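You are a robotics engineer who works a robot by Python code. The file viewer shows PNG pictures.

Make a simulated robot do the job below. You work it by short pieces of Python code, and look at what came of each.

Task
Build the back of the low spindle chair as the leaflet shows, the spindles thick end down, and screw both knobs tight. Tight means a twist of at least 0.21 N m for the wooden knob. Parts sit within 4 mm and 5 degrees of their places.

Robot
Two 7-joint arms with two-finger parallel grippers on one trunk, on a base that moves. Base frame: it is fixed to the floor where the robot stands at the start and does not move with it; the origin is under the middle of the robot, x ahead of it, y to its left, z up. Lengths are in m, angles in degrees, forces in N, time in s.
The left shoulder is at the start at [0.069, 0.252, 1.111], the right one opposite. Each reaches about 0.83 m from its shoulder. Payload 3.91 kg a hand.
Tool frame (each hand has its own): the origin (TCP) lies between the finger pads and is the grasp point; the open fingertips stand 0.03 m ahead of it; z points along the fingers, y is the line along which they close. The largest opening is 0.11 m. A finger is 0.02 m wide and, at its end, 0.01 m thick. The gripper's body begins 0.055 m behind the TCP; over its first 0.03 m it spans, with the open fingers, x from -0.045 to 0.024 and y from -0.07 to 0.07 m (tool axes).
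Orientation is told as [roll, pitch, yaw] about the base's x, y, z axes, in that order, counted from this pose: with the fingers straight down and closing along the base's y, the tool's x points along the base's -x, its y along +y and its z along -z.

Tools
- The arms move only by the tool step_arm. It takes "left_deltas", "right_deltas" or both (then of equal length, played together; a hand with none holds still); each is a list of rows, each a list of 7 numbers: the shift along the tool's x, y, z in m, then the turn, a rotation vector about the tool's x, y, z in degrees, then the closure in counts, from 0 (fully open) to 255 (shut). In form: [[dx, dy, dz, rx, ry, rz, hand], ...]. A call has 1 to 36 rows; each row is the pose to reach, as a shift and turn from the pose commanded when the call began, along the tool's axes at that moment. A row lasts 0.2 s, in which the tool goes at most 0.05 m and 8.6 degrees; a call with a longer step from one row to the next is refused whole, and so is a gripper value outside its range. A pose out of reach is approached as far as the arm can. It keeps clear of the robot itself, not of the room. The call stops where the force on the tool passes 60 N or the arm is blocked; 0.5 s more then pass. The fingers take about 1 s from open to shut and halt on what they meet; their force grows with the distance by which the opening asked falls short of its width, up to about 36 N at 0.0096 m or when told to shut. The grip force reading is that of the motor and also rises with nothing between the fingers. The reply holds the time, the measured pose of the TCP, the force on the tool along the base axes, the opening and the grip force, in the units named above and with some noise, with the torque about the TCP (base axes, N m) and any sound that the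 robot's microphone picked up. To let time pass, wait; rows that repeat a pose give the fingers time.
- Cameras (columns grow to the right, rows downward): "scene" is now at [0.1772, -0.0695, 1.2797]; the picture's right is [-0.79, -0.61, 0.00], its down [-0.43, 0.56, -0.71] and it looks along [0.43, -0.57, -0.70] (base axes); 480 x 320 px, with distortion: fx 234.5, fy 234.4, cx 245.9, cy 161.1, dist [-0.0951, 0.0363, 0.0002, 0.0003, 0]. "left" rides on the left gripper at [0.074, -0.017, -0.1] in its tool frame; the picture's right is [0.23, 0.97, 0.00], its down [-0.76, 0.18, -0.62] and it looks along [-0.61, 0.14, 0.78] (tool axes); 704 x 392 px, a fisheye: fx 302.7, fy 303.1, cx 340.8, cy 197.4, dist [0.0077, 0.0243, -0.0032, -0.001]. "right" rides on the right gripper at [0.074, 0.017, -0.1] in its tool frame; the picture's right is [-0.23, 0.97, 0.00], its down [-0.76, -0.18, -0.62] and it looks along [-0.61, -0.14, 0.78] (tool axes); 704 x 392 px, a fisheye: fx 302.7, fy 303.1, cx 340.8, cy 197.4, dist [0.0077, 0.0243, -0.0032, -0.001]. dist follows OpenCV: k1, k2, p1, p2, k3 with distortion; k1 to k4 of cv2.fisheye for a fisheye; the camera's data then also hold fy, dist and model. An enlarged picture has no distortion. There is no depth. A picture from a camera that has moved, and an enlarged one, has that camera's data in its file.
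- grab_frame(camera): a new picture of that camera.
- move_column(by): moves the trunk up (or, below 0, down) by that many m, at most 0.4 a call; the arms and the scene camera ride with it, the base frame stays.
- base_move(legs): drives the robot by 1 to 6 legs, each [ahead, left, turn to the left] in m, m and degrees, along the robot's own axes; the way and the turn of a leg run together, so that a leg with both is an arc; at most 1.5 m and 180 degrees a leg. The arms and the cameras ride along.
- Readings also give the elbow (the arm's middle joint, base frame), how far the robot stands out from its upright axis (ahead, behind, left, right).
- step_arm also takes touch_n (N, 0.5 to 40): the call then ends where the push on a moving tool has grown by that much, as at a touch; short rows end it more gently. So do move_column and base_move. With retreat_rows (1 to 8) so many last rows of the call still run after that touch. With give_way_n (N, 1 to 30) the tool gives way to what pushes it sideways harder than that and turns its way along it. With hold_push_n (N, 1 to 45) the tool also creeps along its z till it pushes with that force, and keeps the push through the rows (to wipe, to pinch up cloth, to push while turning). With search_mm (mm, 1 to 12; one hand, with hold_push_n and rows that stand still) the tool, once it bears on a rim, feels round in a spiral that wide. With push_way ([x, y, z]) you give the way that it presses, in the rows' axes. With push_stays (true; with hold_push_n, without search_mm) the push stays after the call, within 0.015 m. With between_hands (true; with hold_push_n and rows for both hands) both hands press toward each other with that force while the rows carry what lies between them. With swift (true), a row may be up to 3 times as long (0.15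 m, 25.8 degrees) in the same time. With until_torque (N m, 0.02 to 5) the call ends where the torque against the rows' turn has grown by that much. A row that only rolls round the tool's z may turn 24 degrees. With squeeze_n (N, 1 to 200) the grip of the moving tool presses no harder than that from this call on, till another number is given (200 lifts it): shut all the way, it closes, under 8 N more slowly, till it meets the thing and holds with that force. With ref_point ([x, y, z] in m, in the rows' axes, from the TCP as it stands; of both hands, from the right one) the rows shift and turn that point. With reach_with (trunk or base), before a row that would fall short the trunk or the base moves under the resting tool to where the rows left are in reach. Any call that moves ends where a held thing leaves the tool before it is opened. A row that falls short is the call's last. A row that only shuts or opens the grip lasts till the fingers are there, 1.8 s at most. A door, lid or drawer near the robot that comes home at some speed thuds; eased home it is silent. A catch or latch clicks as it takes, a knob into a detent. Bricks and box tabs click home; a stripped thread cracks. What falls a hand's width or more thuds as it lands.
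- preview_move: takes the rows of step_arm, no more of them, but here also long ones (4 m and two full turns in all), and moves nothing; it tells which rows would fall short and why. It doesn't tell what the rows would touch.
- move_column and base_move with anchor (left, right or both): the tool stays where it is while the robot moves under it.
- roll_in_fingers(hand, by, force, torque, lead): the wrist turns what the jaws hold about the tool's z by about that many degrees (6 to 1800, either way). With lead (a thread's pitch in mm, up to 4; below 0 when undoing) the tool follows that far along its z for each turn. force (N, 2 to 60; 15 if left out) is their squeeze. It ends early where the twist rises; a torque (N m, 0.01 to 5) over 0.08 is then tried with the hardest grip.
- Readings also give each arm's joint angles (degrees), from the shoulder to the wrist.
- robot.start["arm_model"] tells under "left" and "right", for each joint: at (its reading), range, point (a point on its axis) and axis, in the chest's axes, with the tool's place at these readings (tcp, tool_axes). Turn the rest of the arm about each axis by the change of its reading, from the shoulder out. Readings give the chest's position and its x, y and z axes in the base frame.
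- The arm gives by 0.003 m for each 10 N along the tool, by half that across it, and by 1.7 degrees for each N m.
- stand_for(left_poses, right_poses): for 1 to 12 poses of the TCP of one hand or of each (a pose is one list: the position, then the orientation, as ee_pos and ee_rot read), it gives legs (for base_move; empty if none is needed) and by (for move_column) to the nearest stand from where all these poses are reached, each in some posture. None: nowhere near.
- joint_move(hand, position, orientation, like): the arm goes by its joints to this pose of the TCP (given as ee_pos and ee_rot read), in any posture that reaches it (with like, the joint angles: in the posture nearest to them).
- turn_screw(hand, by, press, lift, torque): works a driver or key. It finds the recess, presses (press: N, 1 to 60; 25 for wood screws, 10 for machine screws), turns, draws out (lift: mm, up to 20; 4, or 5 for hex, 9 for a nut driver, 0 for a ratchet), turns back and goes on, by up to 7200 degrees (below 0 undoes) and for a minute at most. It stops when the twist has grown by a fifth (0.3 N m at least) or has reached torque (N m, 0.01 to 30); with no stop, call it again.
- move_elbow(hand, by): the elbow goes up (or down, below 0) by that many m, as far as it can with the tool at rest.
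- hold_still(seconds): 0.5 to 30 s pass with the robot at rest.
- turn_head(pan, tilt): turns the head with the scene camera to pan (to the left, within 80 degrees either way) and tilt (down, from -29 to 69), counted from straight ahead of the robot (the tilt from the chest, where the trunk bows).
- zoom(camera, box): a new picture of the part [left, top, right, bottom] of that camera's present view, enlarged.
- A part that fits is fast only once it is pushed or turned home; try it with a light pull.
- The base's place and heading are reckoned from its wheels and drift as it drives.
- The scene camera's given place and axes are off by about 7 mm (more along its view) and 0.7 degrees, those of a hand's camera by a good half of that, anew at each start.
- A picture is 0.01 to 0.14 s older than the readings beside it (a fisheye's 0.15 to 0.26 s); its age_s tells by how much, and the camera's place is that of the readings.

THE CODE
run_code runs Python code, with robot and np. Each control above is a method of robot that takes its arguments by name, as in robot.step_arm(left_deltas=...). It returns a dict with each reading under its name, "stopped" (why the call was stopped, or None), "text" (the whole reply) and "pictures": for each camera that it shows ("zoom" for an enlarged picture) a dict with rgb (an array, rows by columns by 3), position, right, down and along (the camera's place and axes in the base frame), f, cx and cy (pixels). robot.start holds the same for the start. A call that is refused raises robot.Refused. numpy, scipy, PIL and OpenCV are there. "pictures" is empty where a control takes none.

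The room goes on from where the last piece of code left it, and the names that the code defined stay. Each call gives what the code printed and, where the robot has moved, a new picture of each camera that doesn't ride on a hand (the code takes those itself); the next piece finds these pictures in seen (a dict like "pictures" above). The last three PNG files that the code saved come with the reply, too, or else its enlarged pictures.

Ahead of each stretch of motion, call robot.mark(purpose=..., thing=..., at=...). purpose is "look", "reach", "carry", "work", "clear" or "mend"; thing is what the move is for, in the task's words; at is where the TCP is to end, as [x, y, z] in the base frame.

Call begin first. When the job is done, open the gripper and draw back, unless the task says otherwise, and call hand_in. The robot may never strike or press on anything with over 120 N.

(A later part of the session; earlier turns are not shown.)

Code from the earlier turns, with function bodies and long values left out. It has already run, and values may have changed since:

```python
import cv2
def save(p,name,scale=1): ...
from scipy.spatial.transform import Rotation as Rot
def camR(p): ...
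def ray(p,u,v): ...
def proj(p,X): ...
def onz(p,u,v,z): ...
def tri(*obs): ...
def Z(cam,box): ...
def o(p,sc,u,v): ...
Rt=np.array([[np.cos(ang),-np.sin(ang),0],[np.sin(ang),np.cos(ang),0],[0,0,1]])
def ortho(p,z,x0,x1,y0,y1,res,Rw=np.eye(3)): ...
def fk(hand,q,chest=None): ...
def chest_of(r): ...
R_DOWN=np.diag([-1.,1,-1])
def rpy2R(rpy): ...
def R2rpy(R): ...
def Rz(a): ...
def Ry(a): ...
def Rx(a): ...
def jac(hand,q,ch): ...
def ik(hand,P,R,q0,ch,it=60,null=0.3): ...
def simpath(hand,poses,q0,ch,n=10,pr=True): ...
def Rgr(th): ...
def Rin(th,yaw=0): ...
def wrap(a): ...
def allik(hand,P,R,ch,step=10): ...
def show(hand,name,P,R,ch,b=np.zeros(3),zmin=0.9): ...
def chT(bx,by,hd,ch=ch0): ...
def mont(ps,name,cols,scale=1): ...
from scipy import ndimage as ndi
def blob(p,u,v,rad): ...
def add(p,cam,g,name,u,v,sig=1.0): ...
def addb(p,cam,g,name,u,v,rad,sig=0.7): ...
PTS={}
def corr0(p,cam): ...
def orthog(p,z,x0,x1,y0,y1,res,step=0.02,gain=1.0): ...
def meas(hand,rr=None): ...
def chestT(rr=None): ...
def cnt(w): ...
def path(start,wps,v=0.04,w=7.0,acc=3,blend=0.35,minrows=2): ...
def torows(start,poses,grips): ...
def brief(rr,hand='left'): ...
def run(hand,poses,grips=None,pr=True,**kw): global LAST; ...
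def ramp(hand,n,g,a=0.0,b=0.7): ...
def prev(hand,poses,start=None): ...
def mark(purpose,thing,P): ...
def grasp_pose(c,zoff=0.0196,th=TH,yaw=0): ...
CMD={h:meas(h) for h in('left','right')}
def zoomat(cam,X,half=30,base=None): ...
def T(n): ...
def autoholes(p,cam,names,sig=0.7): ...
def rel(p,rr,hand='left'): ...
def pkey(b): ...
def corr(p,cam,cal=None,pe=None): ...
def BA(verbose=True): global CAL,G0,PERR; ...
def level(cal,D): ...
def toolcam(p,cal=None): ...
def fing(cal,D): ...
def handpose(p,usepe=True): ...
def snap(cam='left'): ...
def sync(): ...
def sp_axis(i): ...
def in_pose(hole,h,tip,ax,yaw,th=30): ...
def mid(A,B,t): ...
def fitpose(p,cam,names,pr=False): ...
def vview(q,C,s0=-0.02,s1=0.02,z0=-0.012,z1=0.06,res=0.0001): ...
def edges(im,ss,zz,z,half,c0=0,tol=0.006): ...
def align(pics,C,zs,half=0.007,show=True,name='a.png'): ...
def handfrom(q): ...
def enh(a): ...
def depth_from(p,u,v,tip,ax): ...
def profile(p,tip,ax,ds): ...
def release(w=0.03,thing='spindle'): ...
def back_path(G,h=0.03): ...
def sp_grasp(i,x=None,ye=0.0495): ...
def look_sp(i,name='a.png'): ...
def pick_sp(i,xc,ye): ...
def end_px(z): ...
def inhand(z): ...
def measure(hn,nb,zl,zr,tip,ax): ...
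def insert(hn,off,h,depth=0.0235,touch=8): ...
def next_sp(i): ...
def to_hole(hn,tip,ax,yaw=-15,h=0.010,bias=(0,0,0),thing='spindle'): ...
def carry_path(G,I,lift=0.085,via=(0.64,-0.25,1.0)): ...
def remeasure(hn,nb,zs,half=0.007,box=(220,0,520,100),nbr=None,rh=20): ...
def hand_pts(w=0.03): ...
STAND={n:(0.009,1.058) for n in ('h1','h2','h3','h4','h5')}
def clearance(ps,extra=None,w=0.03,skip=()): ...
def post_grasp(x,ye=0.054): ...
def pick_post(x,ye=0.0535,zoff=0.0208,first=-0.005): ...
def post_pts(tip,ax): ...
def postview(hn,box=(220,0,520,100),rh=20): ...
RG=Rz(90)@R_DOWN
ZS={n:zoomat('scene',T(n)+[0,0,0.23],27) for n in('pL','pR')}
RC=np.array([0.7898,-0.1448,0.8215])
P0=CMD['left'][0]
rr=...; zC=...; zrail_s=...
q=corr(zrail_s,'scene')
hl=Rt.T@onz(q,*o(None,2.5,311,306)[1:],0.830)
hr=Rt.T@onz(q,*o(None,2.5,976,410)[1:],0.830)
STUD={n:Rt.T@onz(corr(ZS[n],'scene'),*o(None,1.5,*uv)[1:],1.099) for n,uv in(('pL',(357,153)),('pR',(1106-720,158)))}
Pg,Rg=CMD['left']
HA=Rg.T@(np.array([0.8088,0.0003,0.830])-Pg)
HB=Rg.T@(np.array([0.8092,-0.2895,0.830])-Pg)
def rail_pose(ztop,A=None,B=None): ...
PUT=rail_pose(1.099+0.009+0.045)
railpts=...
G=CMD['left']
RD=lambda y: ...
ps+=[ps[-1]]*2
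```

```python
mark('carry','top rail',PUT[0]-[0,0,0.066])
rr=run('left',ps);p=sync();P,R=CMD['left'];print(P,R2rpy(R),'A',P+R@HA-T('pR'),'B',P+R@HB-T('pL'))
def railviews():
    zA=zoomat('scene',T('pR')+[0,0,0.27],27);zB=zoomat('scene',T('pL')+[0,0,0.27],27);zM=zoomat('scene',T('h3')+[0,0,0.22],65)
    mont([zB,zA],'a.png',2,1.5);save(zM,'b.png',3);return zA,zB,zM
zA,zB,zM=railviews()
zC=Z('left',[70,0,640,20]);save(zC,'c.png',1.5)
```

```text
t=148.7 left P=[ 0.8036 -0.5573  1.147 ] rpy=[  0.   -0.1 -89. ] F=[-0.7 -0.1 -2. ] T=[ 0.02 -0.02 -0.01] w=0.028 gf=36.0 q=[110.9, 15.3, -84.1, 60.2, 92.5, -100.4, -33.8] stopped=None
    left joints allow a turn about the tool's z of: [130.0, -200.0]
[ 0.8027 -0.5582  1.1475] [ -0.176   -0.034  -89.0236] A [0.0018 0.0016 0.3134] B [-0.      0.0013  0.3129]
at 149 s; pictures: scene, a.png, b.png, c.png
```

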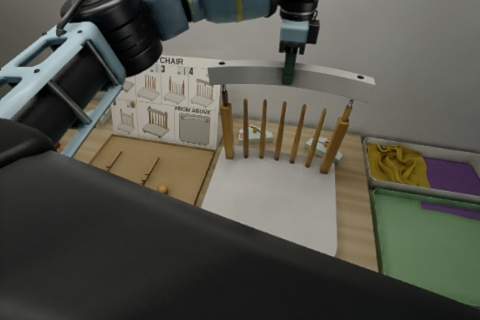

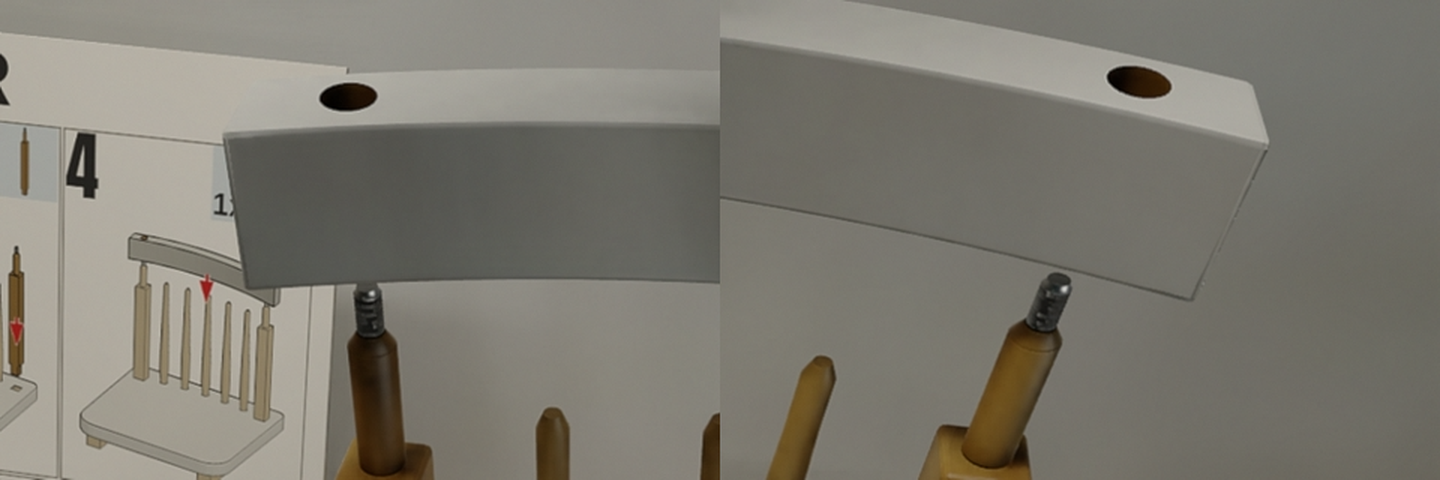

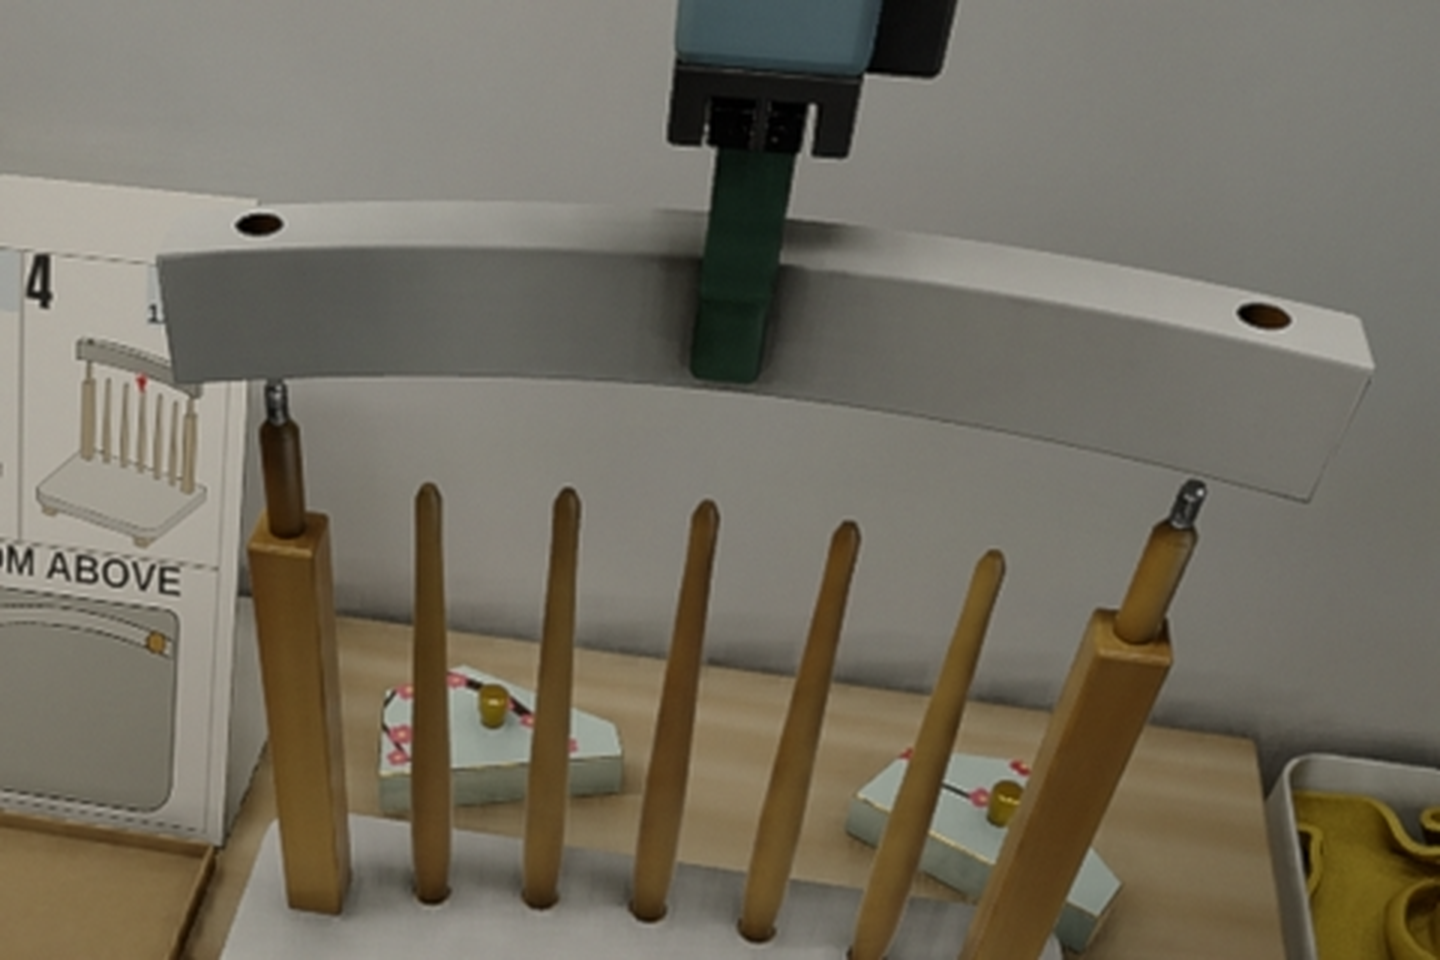

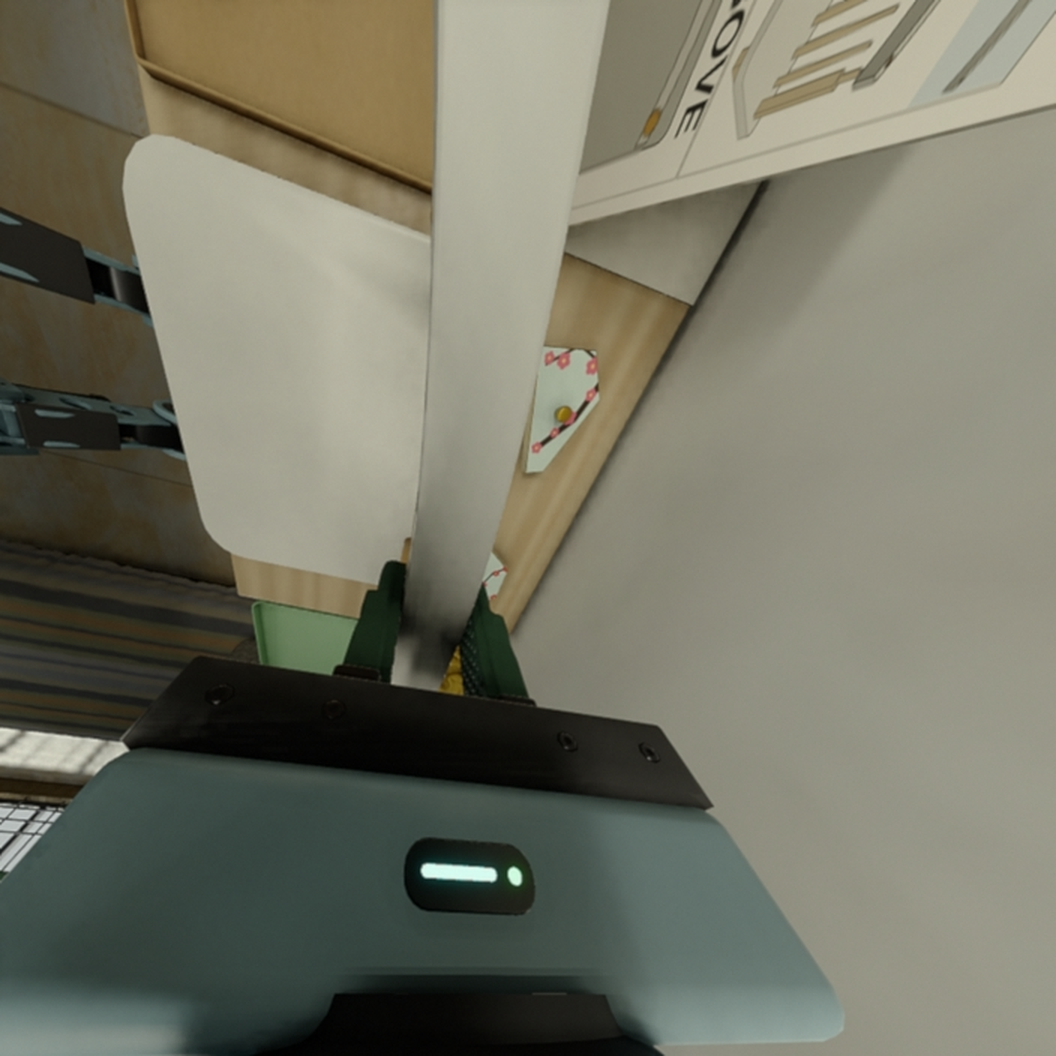

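```python
qA,qB=corr(zA,'scene'),corr(zB,'scene')
a=blob(zA,(1139-720)/1.5,81/1.5,27)[:2];b=blob(zB,348/1.5,96/1.5,22)[:2];print(a,b)
sA=Rt.T@onz(qA,*o(None,1.5,1059-720,279)[1:],1.099);sB=Rt.T@onz(qB,*o(None,1.5,367,285)[1:],1.099);print('studs',sA-T('pR'),sB-T('pL'),np.linalg.norm(sA-sB))
for zt in(1.152,1.153,1.154,1.155):
    A=Rt.T@onz(qA,*a,zt);B=Rt.T@onz(qB,*b,zt);print(zt,np.round((A-T('pR'))[:2]*1000,1),np.round((B-T('pL'))[:2]*1000,1),round(np.linalg.norm(A-B),4))
print(np.linalg.norm(T('pL')-T('pR')),np.linalg.norm(hl-hr))
```

```text
(np.float64(278.99551569506724), np.float64(54.14050822122571)) (np.float64(231.68916518650087), np.float64(64.2202486678508))
studs [0.0004 0.0001 0.2585] [ 0.0002 -0.0008  0.2586] 0.2891008763591463
1.152 [ 5.  -0.5] [ 0.1 -0.1] 0.2905
1.153 [3.1 0. ] [-1.7 -0.8] 0.2893
1.154 [1.2 0.6] [-3.6 -1.4] 0.2881
1.155 [-0.6  1.1] [-5.4 -2. ] 0.287
0.28998966651675234 0.2891811313637421
at 149 s; pictures: none, as the robot has not moved
```

```python
P0,R0_=CMD['left'];R1_=Rz(-0.65)@R0_;P1=P0+[-0.0009,-0.0004,0]
ps=[(P1-[0,0,0.003],R1_)]+[(P1-[0,0,d],R1_) for d in np.arange(0.007,0.0435,0.0045)]
ps+=[ps[-1]]
rr=run('left',ps,touch_n=6);p=sync();print(CMD['left'][0]-P0,R2rpy(CMD['left'][1]))
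def railviews(h):
    zA=zoomat('scene',T('pR')+[0,0.02,h],30);zB=zoomat('scene',T('pL')+[0,-0.02,h],30);zM=zoomat('scene',T('h3')+[0,0,0.16],65)
    mont([zB,zA],'a.png',2,1.5);save(zM,'b.png',3);return zA,zB,zM
zA,zB,zM=railviews(0.235)
```

```text
t=151.0 left P=[ 0.8017 -0.5574  1.1039] rpy=[  0.   0. -90.] F=[ 0.1 -0.2 -2.6] T=[ 0.   -0.01  0.06] w=0.028 gf=36.5 q=[107.9, 16.6, -86.1, 63.3, 91.4, -96.3, -33.4] stopped=None
    left joints allow a turn about the tool's z of: [130.0, -200.0]
[ 0.0005  0.0001 -0.0448] [ -0.1906  -0.0701 -89.965 ]
at 151 s; pictures: scene, a.png, b.png
```

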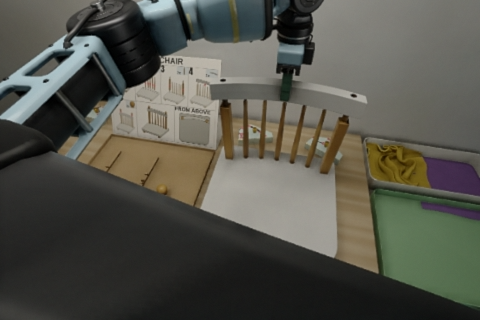

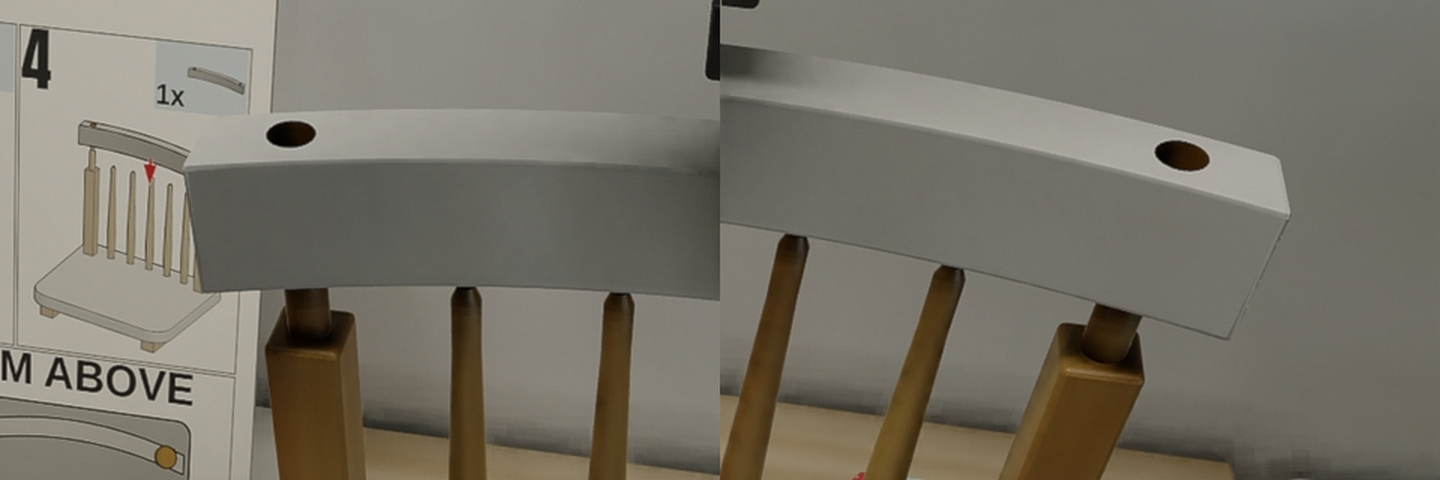

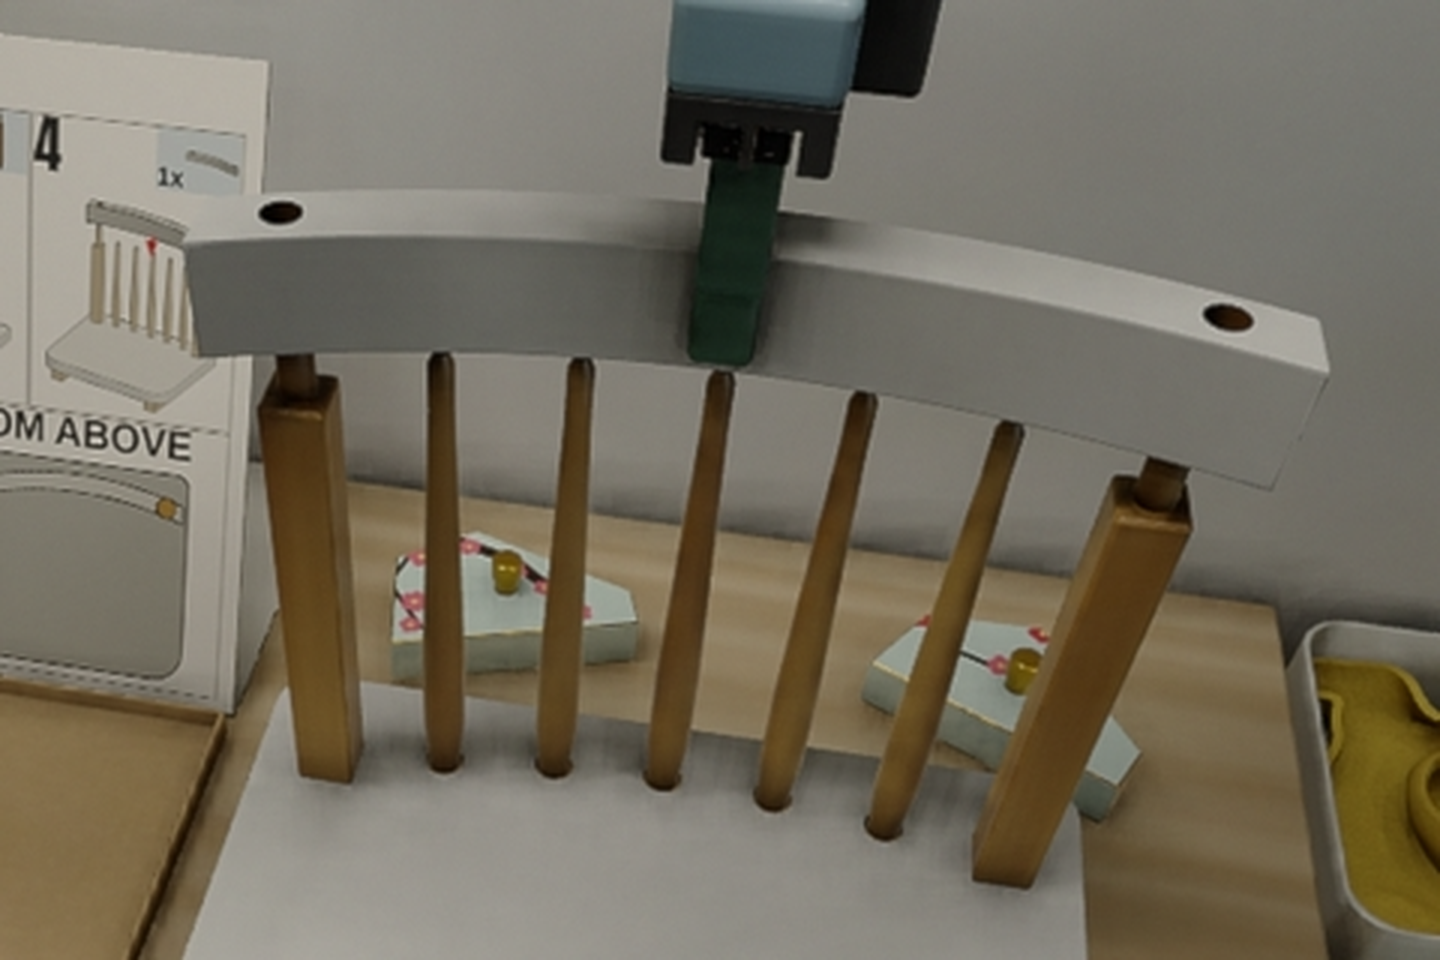

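```python
ims=[]
for n,zn in(('pL',zB),('pR',zA)):
    c=T(n)
    for pz in(ZS[n],zn): ims.append(orthog(corr(pz,'scene'),1.042,c[0]-0.025,c[0]+0.02,c[1]-0.025,c[1]+0.025,0.0001,step=0.005,gain=1.6))
mont(ims,'a.png',2)
```

```text
at 151 s; pictures: a.png
```

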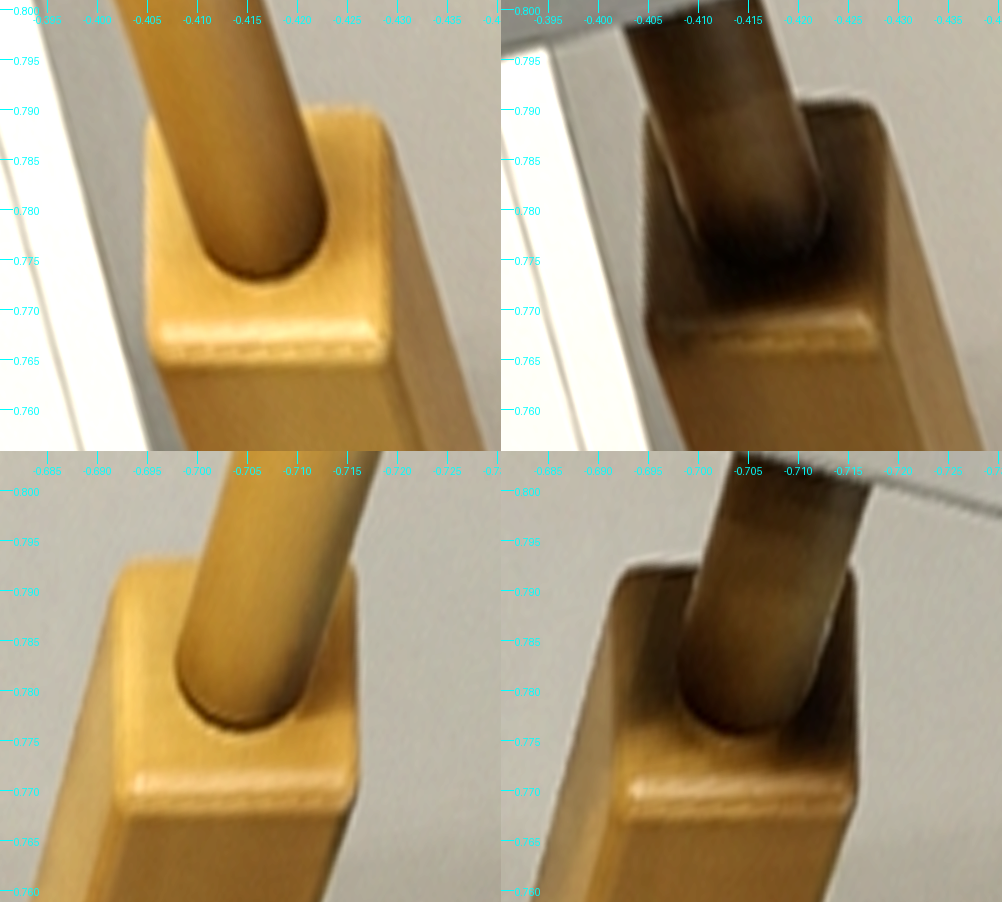

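```python
P0,R0_=CMD['left']
ps=[(P0-[0,0,d],R0_) for d in np.arange(0.003,0.034,0.003)]
rr=run('left',ps,touch_n=10);p=sync();print(CMD['left'][0],CMD['left'][0]-P0,R2rpy(CMD['left'][1]))
zA,zB,zM=railviews(0.22)
```

```text
t=153.8 left P=[ 0.8013 -0.5583  1.0812] rpy=[ -0.    0.1 -89.9] F=[-0.5 -0.2  1.1] T=[0.09 0.01 0.03] w=0.028 gf=35.7 q=[106.2, 16.9, -87.6, 64.0, 90.8, -94.0, -33.0] stopped=stopped in row 11 (left hand): the force on the tool changed by as much as was asked; the commanded pose now lies on the row's line, as far along as the tool got
    left joints allow a turn about the tool's z of: [130.0, -200.0] | stopped in row 11 (left hand): the force on the tool changed by as much as was asked; the commanded pose now lies on the row's line, as far along as the tool got
[ 0.8016 -0.5581  1.08  ] [-0.0016 -0.0001 -0.0227] [ -0.3044  -0.0575 -89.9884]
at 154 s; pictures: scene, a.png, b.png
```

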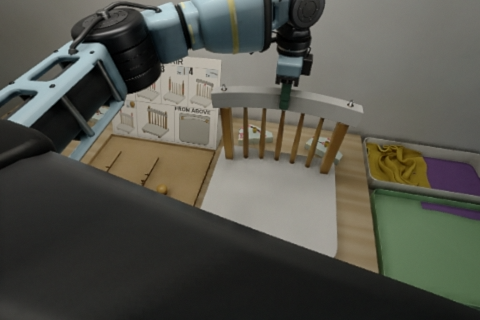

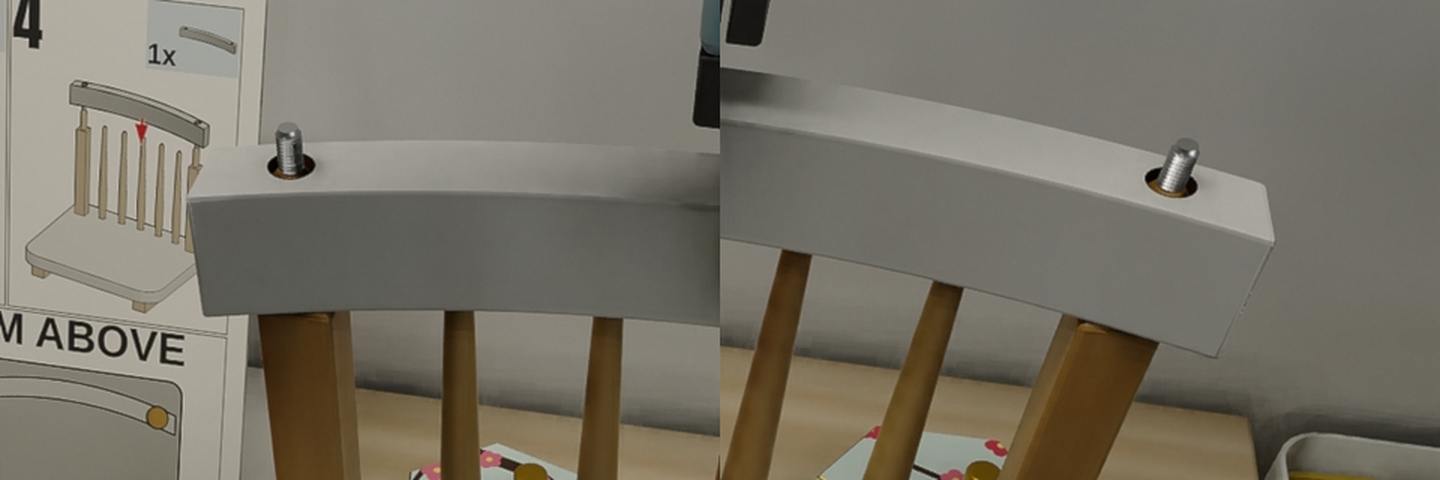

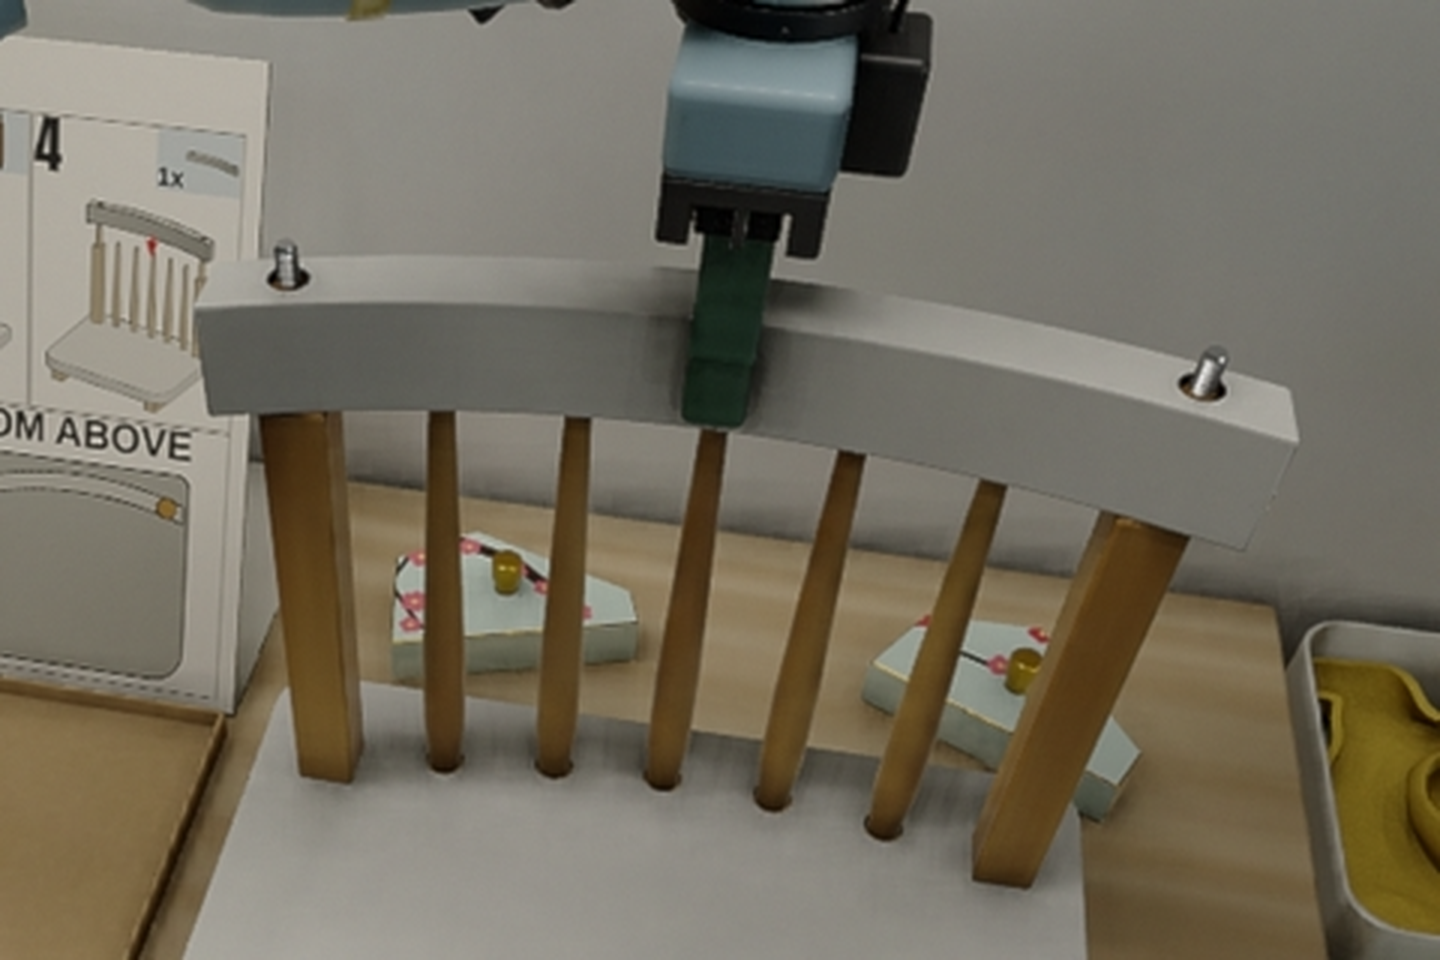

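```python
Pb,Rb=CMD['left'];mark('work','top rail',Pb-[0,0,0.001])
rr=run('left',[(Pb+[0,0,-d],Rb) for d in (0.004,0.008,0.009)],touch_n=24)
zA2=zoomat('scene',T('pR')+[0,0.02,0.22],30);zB2=zoomat('scene',T('pL')+[0,-0.02,0.22],30);mont([zB2,zA2],'a.png',2,1.5)
mark('clear','top rail',Pb+[0,0,0.06])
rr=run('left',[(Pb+[0,0,-0.003],Rb),(Pb,Rb),(Pb,Rb)],[255,255,cnt(0.046)])
zst=zoomat('scene',T('pR')+[0,0,0.252],12);save(zst,'b.png',2.5);print(zst['f'])
K2=np.array([0.6416,-0.235,0.821]);RK=RD(80)
ps=path(CMD['left'],[(Pb+[0,0,0.085],Rb),((0.70,-0.36,1.17),RD(-20)),((0.66,-0.25,1.02),RD(50)),(K2+[0,0,0.10],RK),(K2+[0,0,0.05],RK)],v=0.04,w=7.8,blend=0.45);ps+=[ps[-1]]*2
for i,y in enumerate(np.linspace(-0.735,-0.385,36)):
    PTS['rl%d'%i]=Rt@np.array([0.8024-0.02*((y+0.56)/0.145)**2,y,0.84]);STAND['rl%d'%i]=(0.015,1.087)
print(len(ps),clearance(ps,w=0.046));prev('left',ps)
```

```text
t=154.8 left P=[ 0.8018 -0.5584  1.0811] rpy=[ -0.1   0.1 -89.7] F=[ 0.8  0.2 18.6] T=[0.23 0.16 0.17] w=0.028 gf=36.2 q=[105.9, 16.6, -87.5, 63.4, 90.6, -94.0, -33.1] stopped=None
    left joints allow a turn about the tool's z of: [130.0, -200.0]
t=155.7 left P=[ 0.8018 -0.5585  1.0815] rpy=[ -0.1   0.1 -89.7] F=[0.1 0.4 0.6] T=[-0.02  0.    0.02] w=0.0458 gf=0.0 q=[106.1, 16.8, -87.3, 63.8, 90.5, -94.2, -32.8] stopped=None
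    left joints allow a turn about the tool's z of: [130.0, -200.0]
2919.8
30 [ 18  18  38  49  49  49  42  37  38  38  48  54  64  61  62  67  67  58  59  67  77  83  90  97 103  99  98  98  98  98]
every row is in reach
at 156 s; pictures: scene, a.png, b.png
```

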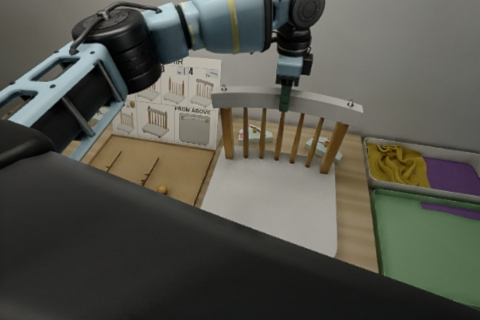

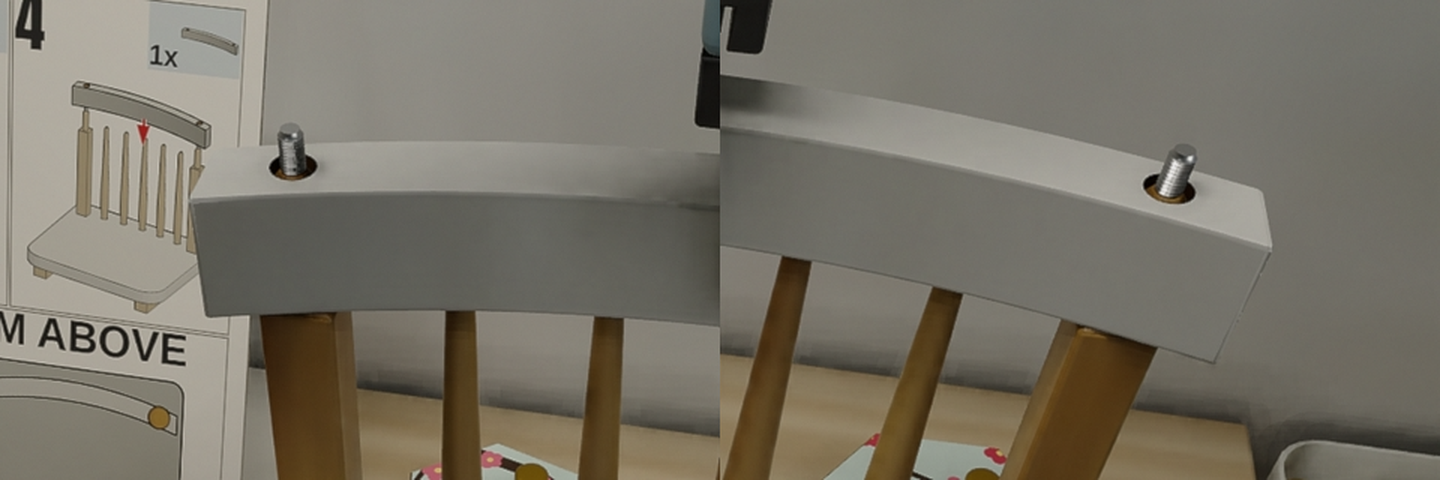

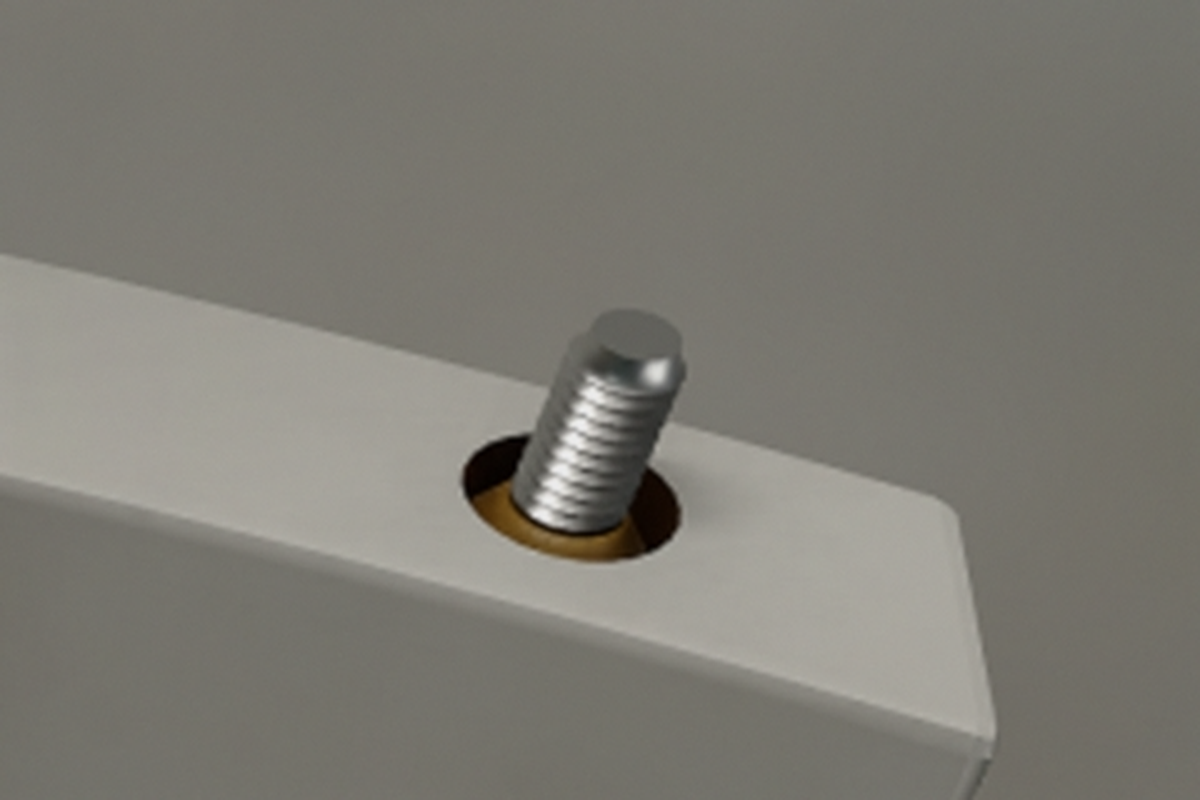

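```python
mark('reach','knob',K2)
rr=run('left',ps);p=sync();print(CMD['left'][0],R2rpy(CMD['left'][1]))
zk=Z('left',[250,20,470,240]);save(zk,'a.png',1.5)
zM=zoomat('scene',T('h3')+[0,0,0.16],65);save(zM,'b.png',3)
zks=zoomat('scene',T('k2'),14);save(zks,'c.png',2)
```

```text
t=161.8 left P=[ 0.6416 -0.2334  0.8689] rpy=[-0.1  0.1 79.9] F=[ 0.2 -0.9 -0.1] T=[-0.   -0.04  0.03] w=0.0458 gf=0.1 q=[85.3, 74.0, -99.6, 110.0, 74.8, -66.3, 129.2] stopped=None
    left joints allow a turn about the tool's z of: [300.0, -40.0]
[ 0.6435 -0.235   0.87  ] [-0.1374 -0.0854 79.8249]
at 162 s; pictures: scene, a.png, b.png, c.png
```

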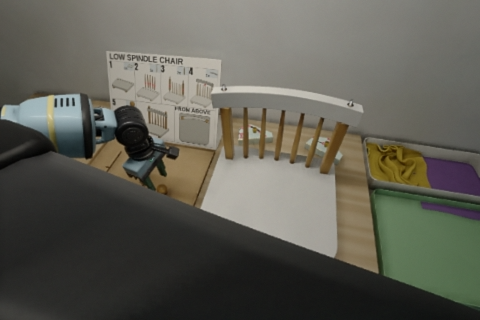

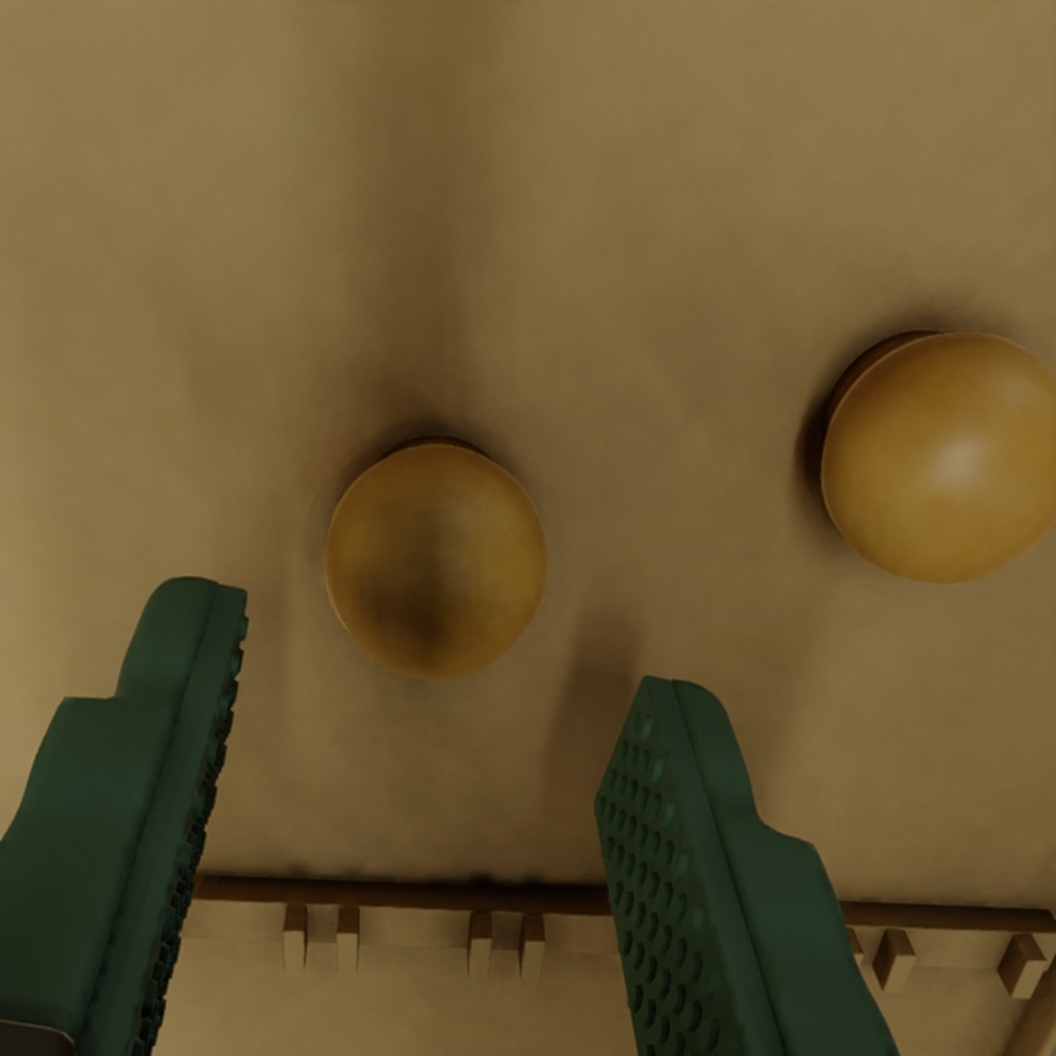

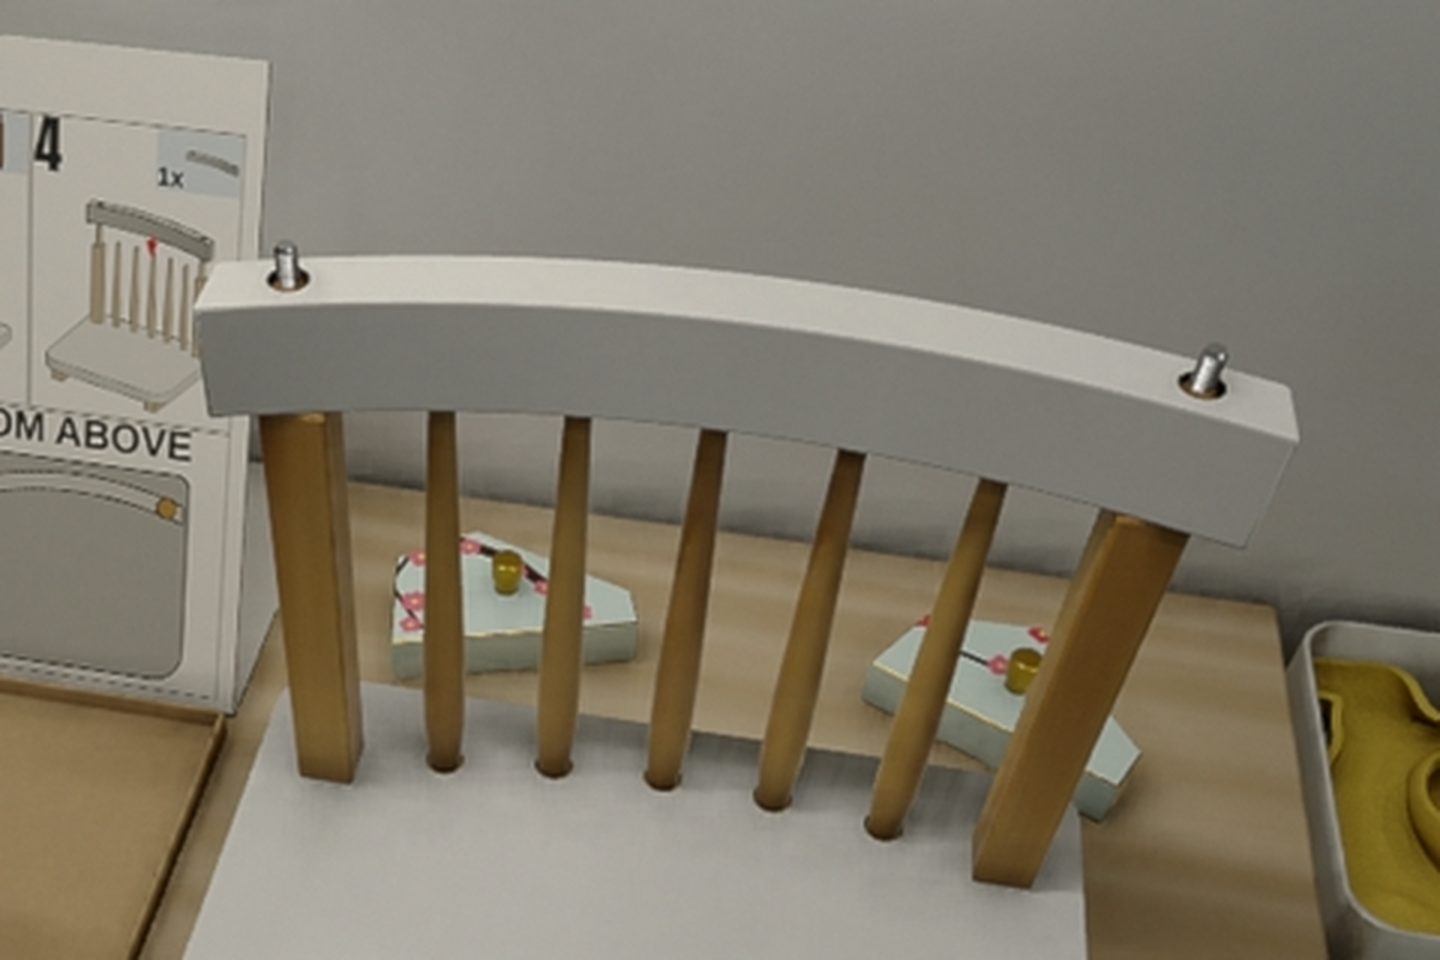

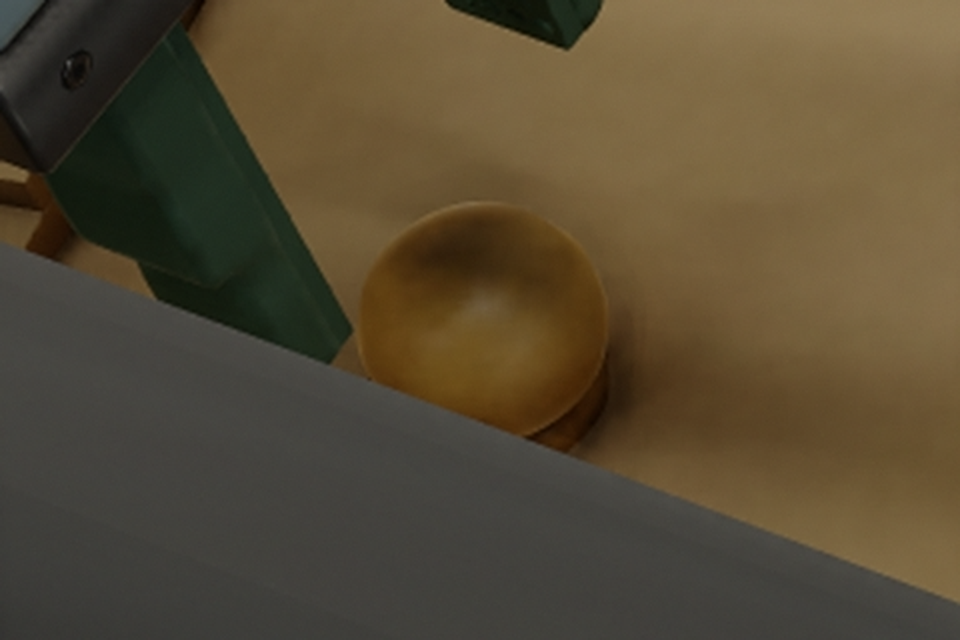

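```python
def cone(q,uvs):
    D=np.array([ray(q,*uv)[1] for uv in uvs]);n=np.linalg.lstsq(D,np.ones(len(D)),rcond=None)[0];c=1/np.linalg.norm(n)
    return q['position'],n*c,np.sqrt(1-c*c)
def ballfit(q,C,r0=0.0153):
    """refine a ball's outline near the predicted one; returns origin, axis, sine of the half angle"""
    o_=q['position'];d=Rt@C-o_;L=np.linalg.norm(d);d/=L;s_=r0/L
    im=ndi.gaussian_filter(q['rgb'].astype(np.float32),(1,1,0))
    for it,wd in enumerate((0.2,0.1,0.05)):
        e1=np.cross(d,[0.3,0.5,0.1]);e1/=np.linalg.norm(e1);e2=np.cross(d,e1);uvs=[]
        for a in np.linspace(0,2*np.pi,60,endpoint=False):
            k=np.linspace(1-wd,1+wd,61)*s_;P=o_+np.sqrt(1-k*k)[:,None]*d+k[:,None]*(np.cos(a)*e1+np.sin(a)*e2);uv=proj(q,P).astype(np.float32)
            v=cv2.remap(im,uv[None,:,0],uv[None,:,1],cv2.INTER_LINEAR)[0];f=(v[:,0]-v[:,2])/(v.sum(1)+20);g=-np.gradient(ndi.gaussian_filter1d(f,1.5))
            if v[5,0]>v[5,1] : uvs.append(uv[np.argmax(g)])
        D=np.array([ray(q,*uv)[1] for uv in uvs]);best=None;rng=np.random.default_rng(0)
        for t in range(300):
            n=np.linalg.solve(D[rng.choice(len(D),3,False)]+rng.normal(0,1e-7,(3,3)),np.ones(3));c=1/np.linalg.norm(n)
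            if c>=1: continue
            e=np.abs(np.arccos(np.clip(D@n*c,-1,1))-np.arccos(c))<s_*0.012
            if abs(np.sqrt(1-c*c)/s_-1)<0.08 and(best is None or e.sum()>best.sum()): best=e
        n=np.linalg.lstsq(D[best],np.ones(best.sum()),rcond=None)[0];c=1/np.linalg.norm(n);d=n*c;s_=np.sqrt(1-c*c)
    return Rt.T@o_,Rt.T@d,s_,int(best.sum())
q=corr(zk,'left');o_,d,s_=cone(q,[o(None,1.5,*uv)[1:] for uv in((326,563),(548,563),(437,443),(437,679))]);L=(0.8041-o_[2])/d[2];print(Rt.T@(o_+d*L),'r',L*s_)
o_,d,s_,k=ballfit(q,T('k2'));L=(0.8041-o_[2])/d[2];KC=o_+d*L;print(KC,'r',L*s_,k)
o2,d2,s2,k=ballfit(corr(zks,'scene'),T('k2'));L2=(0.8041-o2[2])/d2[2];print(o2+d2*L2,'r',L2*s2,k)
```

```text
[ 0.6431 -0.2366  0.8041] r 0.01610058501185492
[ 0.6432 -0.2366  0.8041] r 0.015724437747622985 45
[ 0.6424 -0.2361  0.8041] r 0.01570408021455011 36
at 162 s; pictures: none, as the robot has not moved
```

```python
def pick_knob(KC):
    P0,R=CMD['left'];R=RD(R2rpy(R)[2]);G=np.r_[KC[:2],0.8212]
    ps=[(np.r_[G[:2],P0[2]-0.008],R)]+[(G+[0,0,d],R) for d in (0.026,0.012,0.003,0)]
    rr=run('left',ps);assert not rr['stopped'] and np.linalg.norm(rr['left_wrist_force'])<3
    rr=run('left',[(G,R)]*2,[255]*2);p=sync();z=Z('left',[270,70,430,240]);save(z,'a.png',1.5);P,R=CMD['left']
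    o_,d,s_,k=ballfit(corr(z,'left'),P+R@[0,0,0.017],0.0158);C=o_+d*(0.8041-o_[2])/d[2]
    print('hand',P,R2rpy(R),'ball in tool',R.T@(C-P),'r',s_*np.linalg.norm(C-o_),k);return R.T@(C-P),z
KB,zkg=pick_knob(KC)
```

```text
t=163.2 left P=[ 0.6393 -0.2369  0.8222] rpy=[-0.1  0.  79.9] F=[0.2 0.6 0. ] T=[ 0.03 -0.01 -0.01] w=0.0458 gf=0.0 q=[81.1, 69.8, -103.2, 104.8, 71.8, -59.7, 130.5] stopped=None
    left joints allow a turn about the tool's z of: [300.0, -40.0]
t=164.0 left P=[ 0.6392 -0.2365  0.822 ] rpy=[ 0.  -0.1 80.1] F=[-0.6 -0.6 -0.1] T=[-0.02  0.04 -0.01] w=0.0307 gf=35.8 q=[81.0, 69.8, -103.1, 104.8, 71.8, -59.7, 130.7] stopped=None
    left joints allow a turn about the tool's z of: [300.0, -40.0]
hand [ 0.6403 -0.2378  0.8213] [-0.0372 -0.0811 80.0298] ball in tool [-0.0013 -0.0005  0.0172] r 0.01594141545771373 35
at 164 s; pictures: scene, a.png
```

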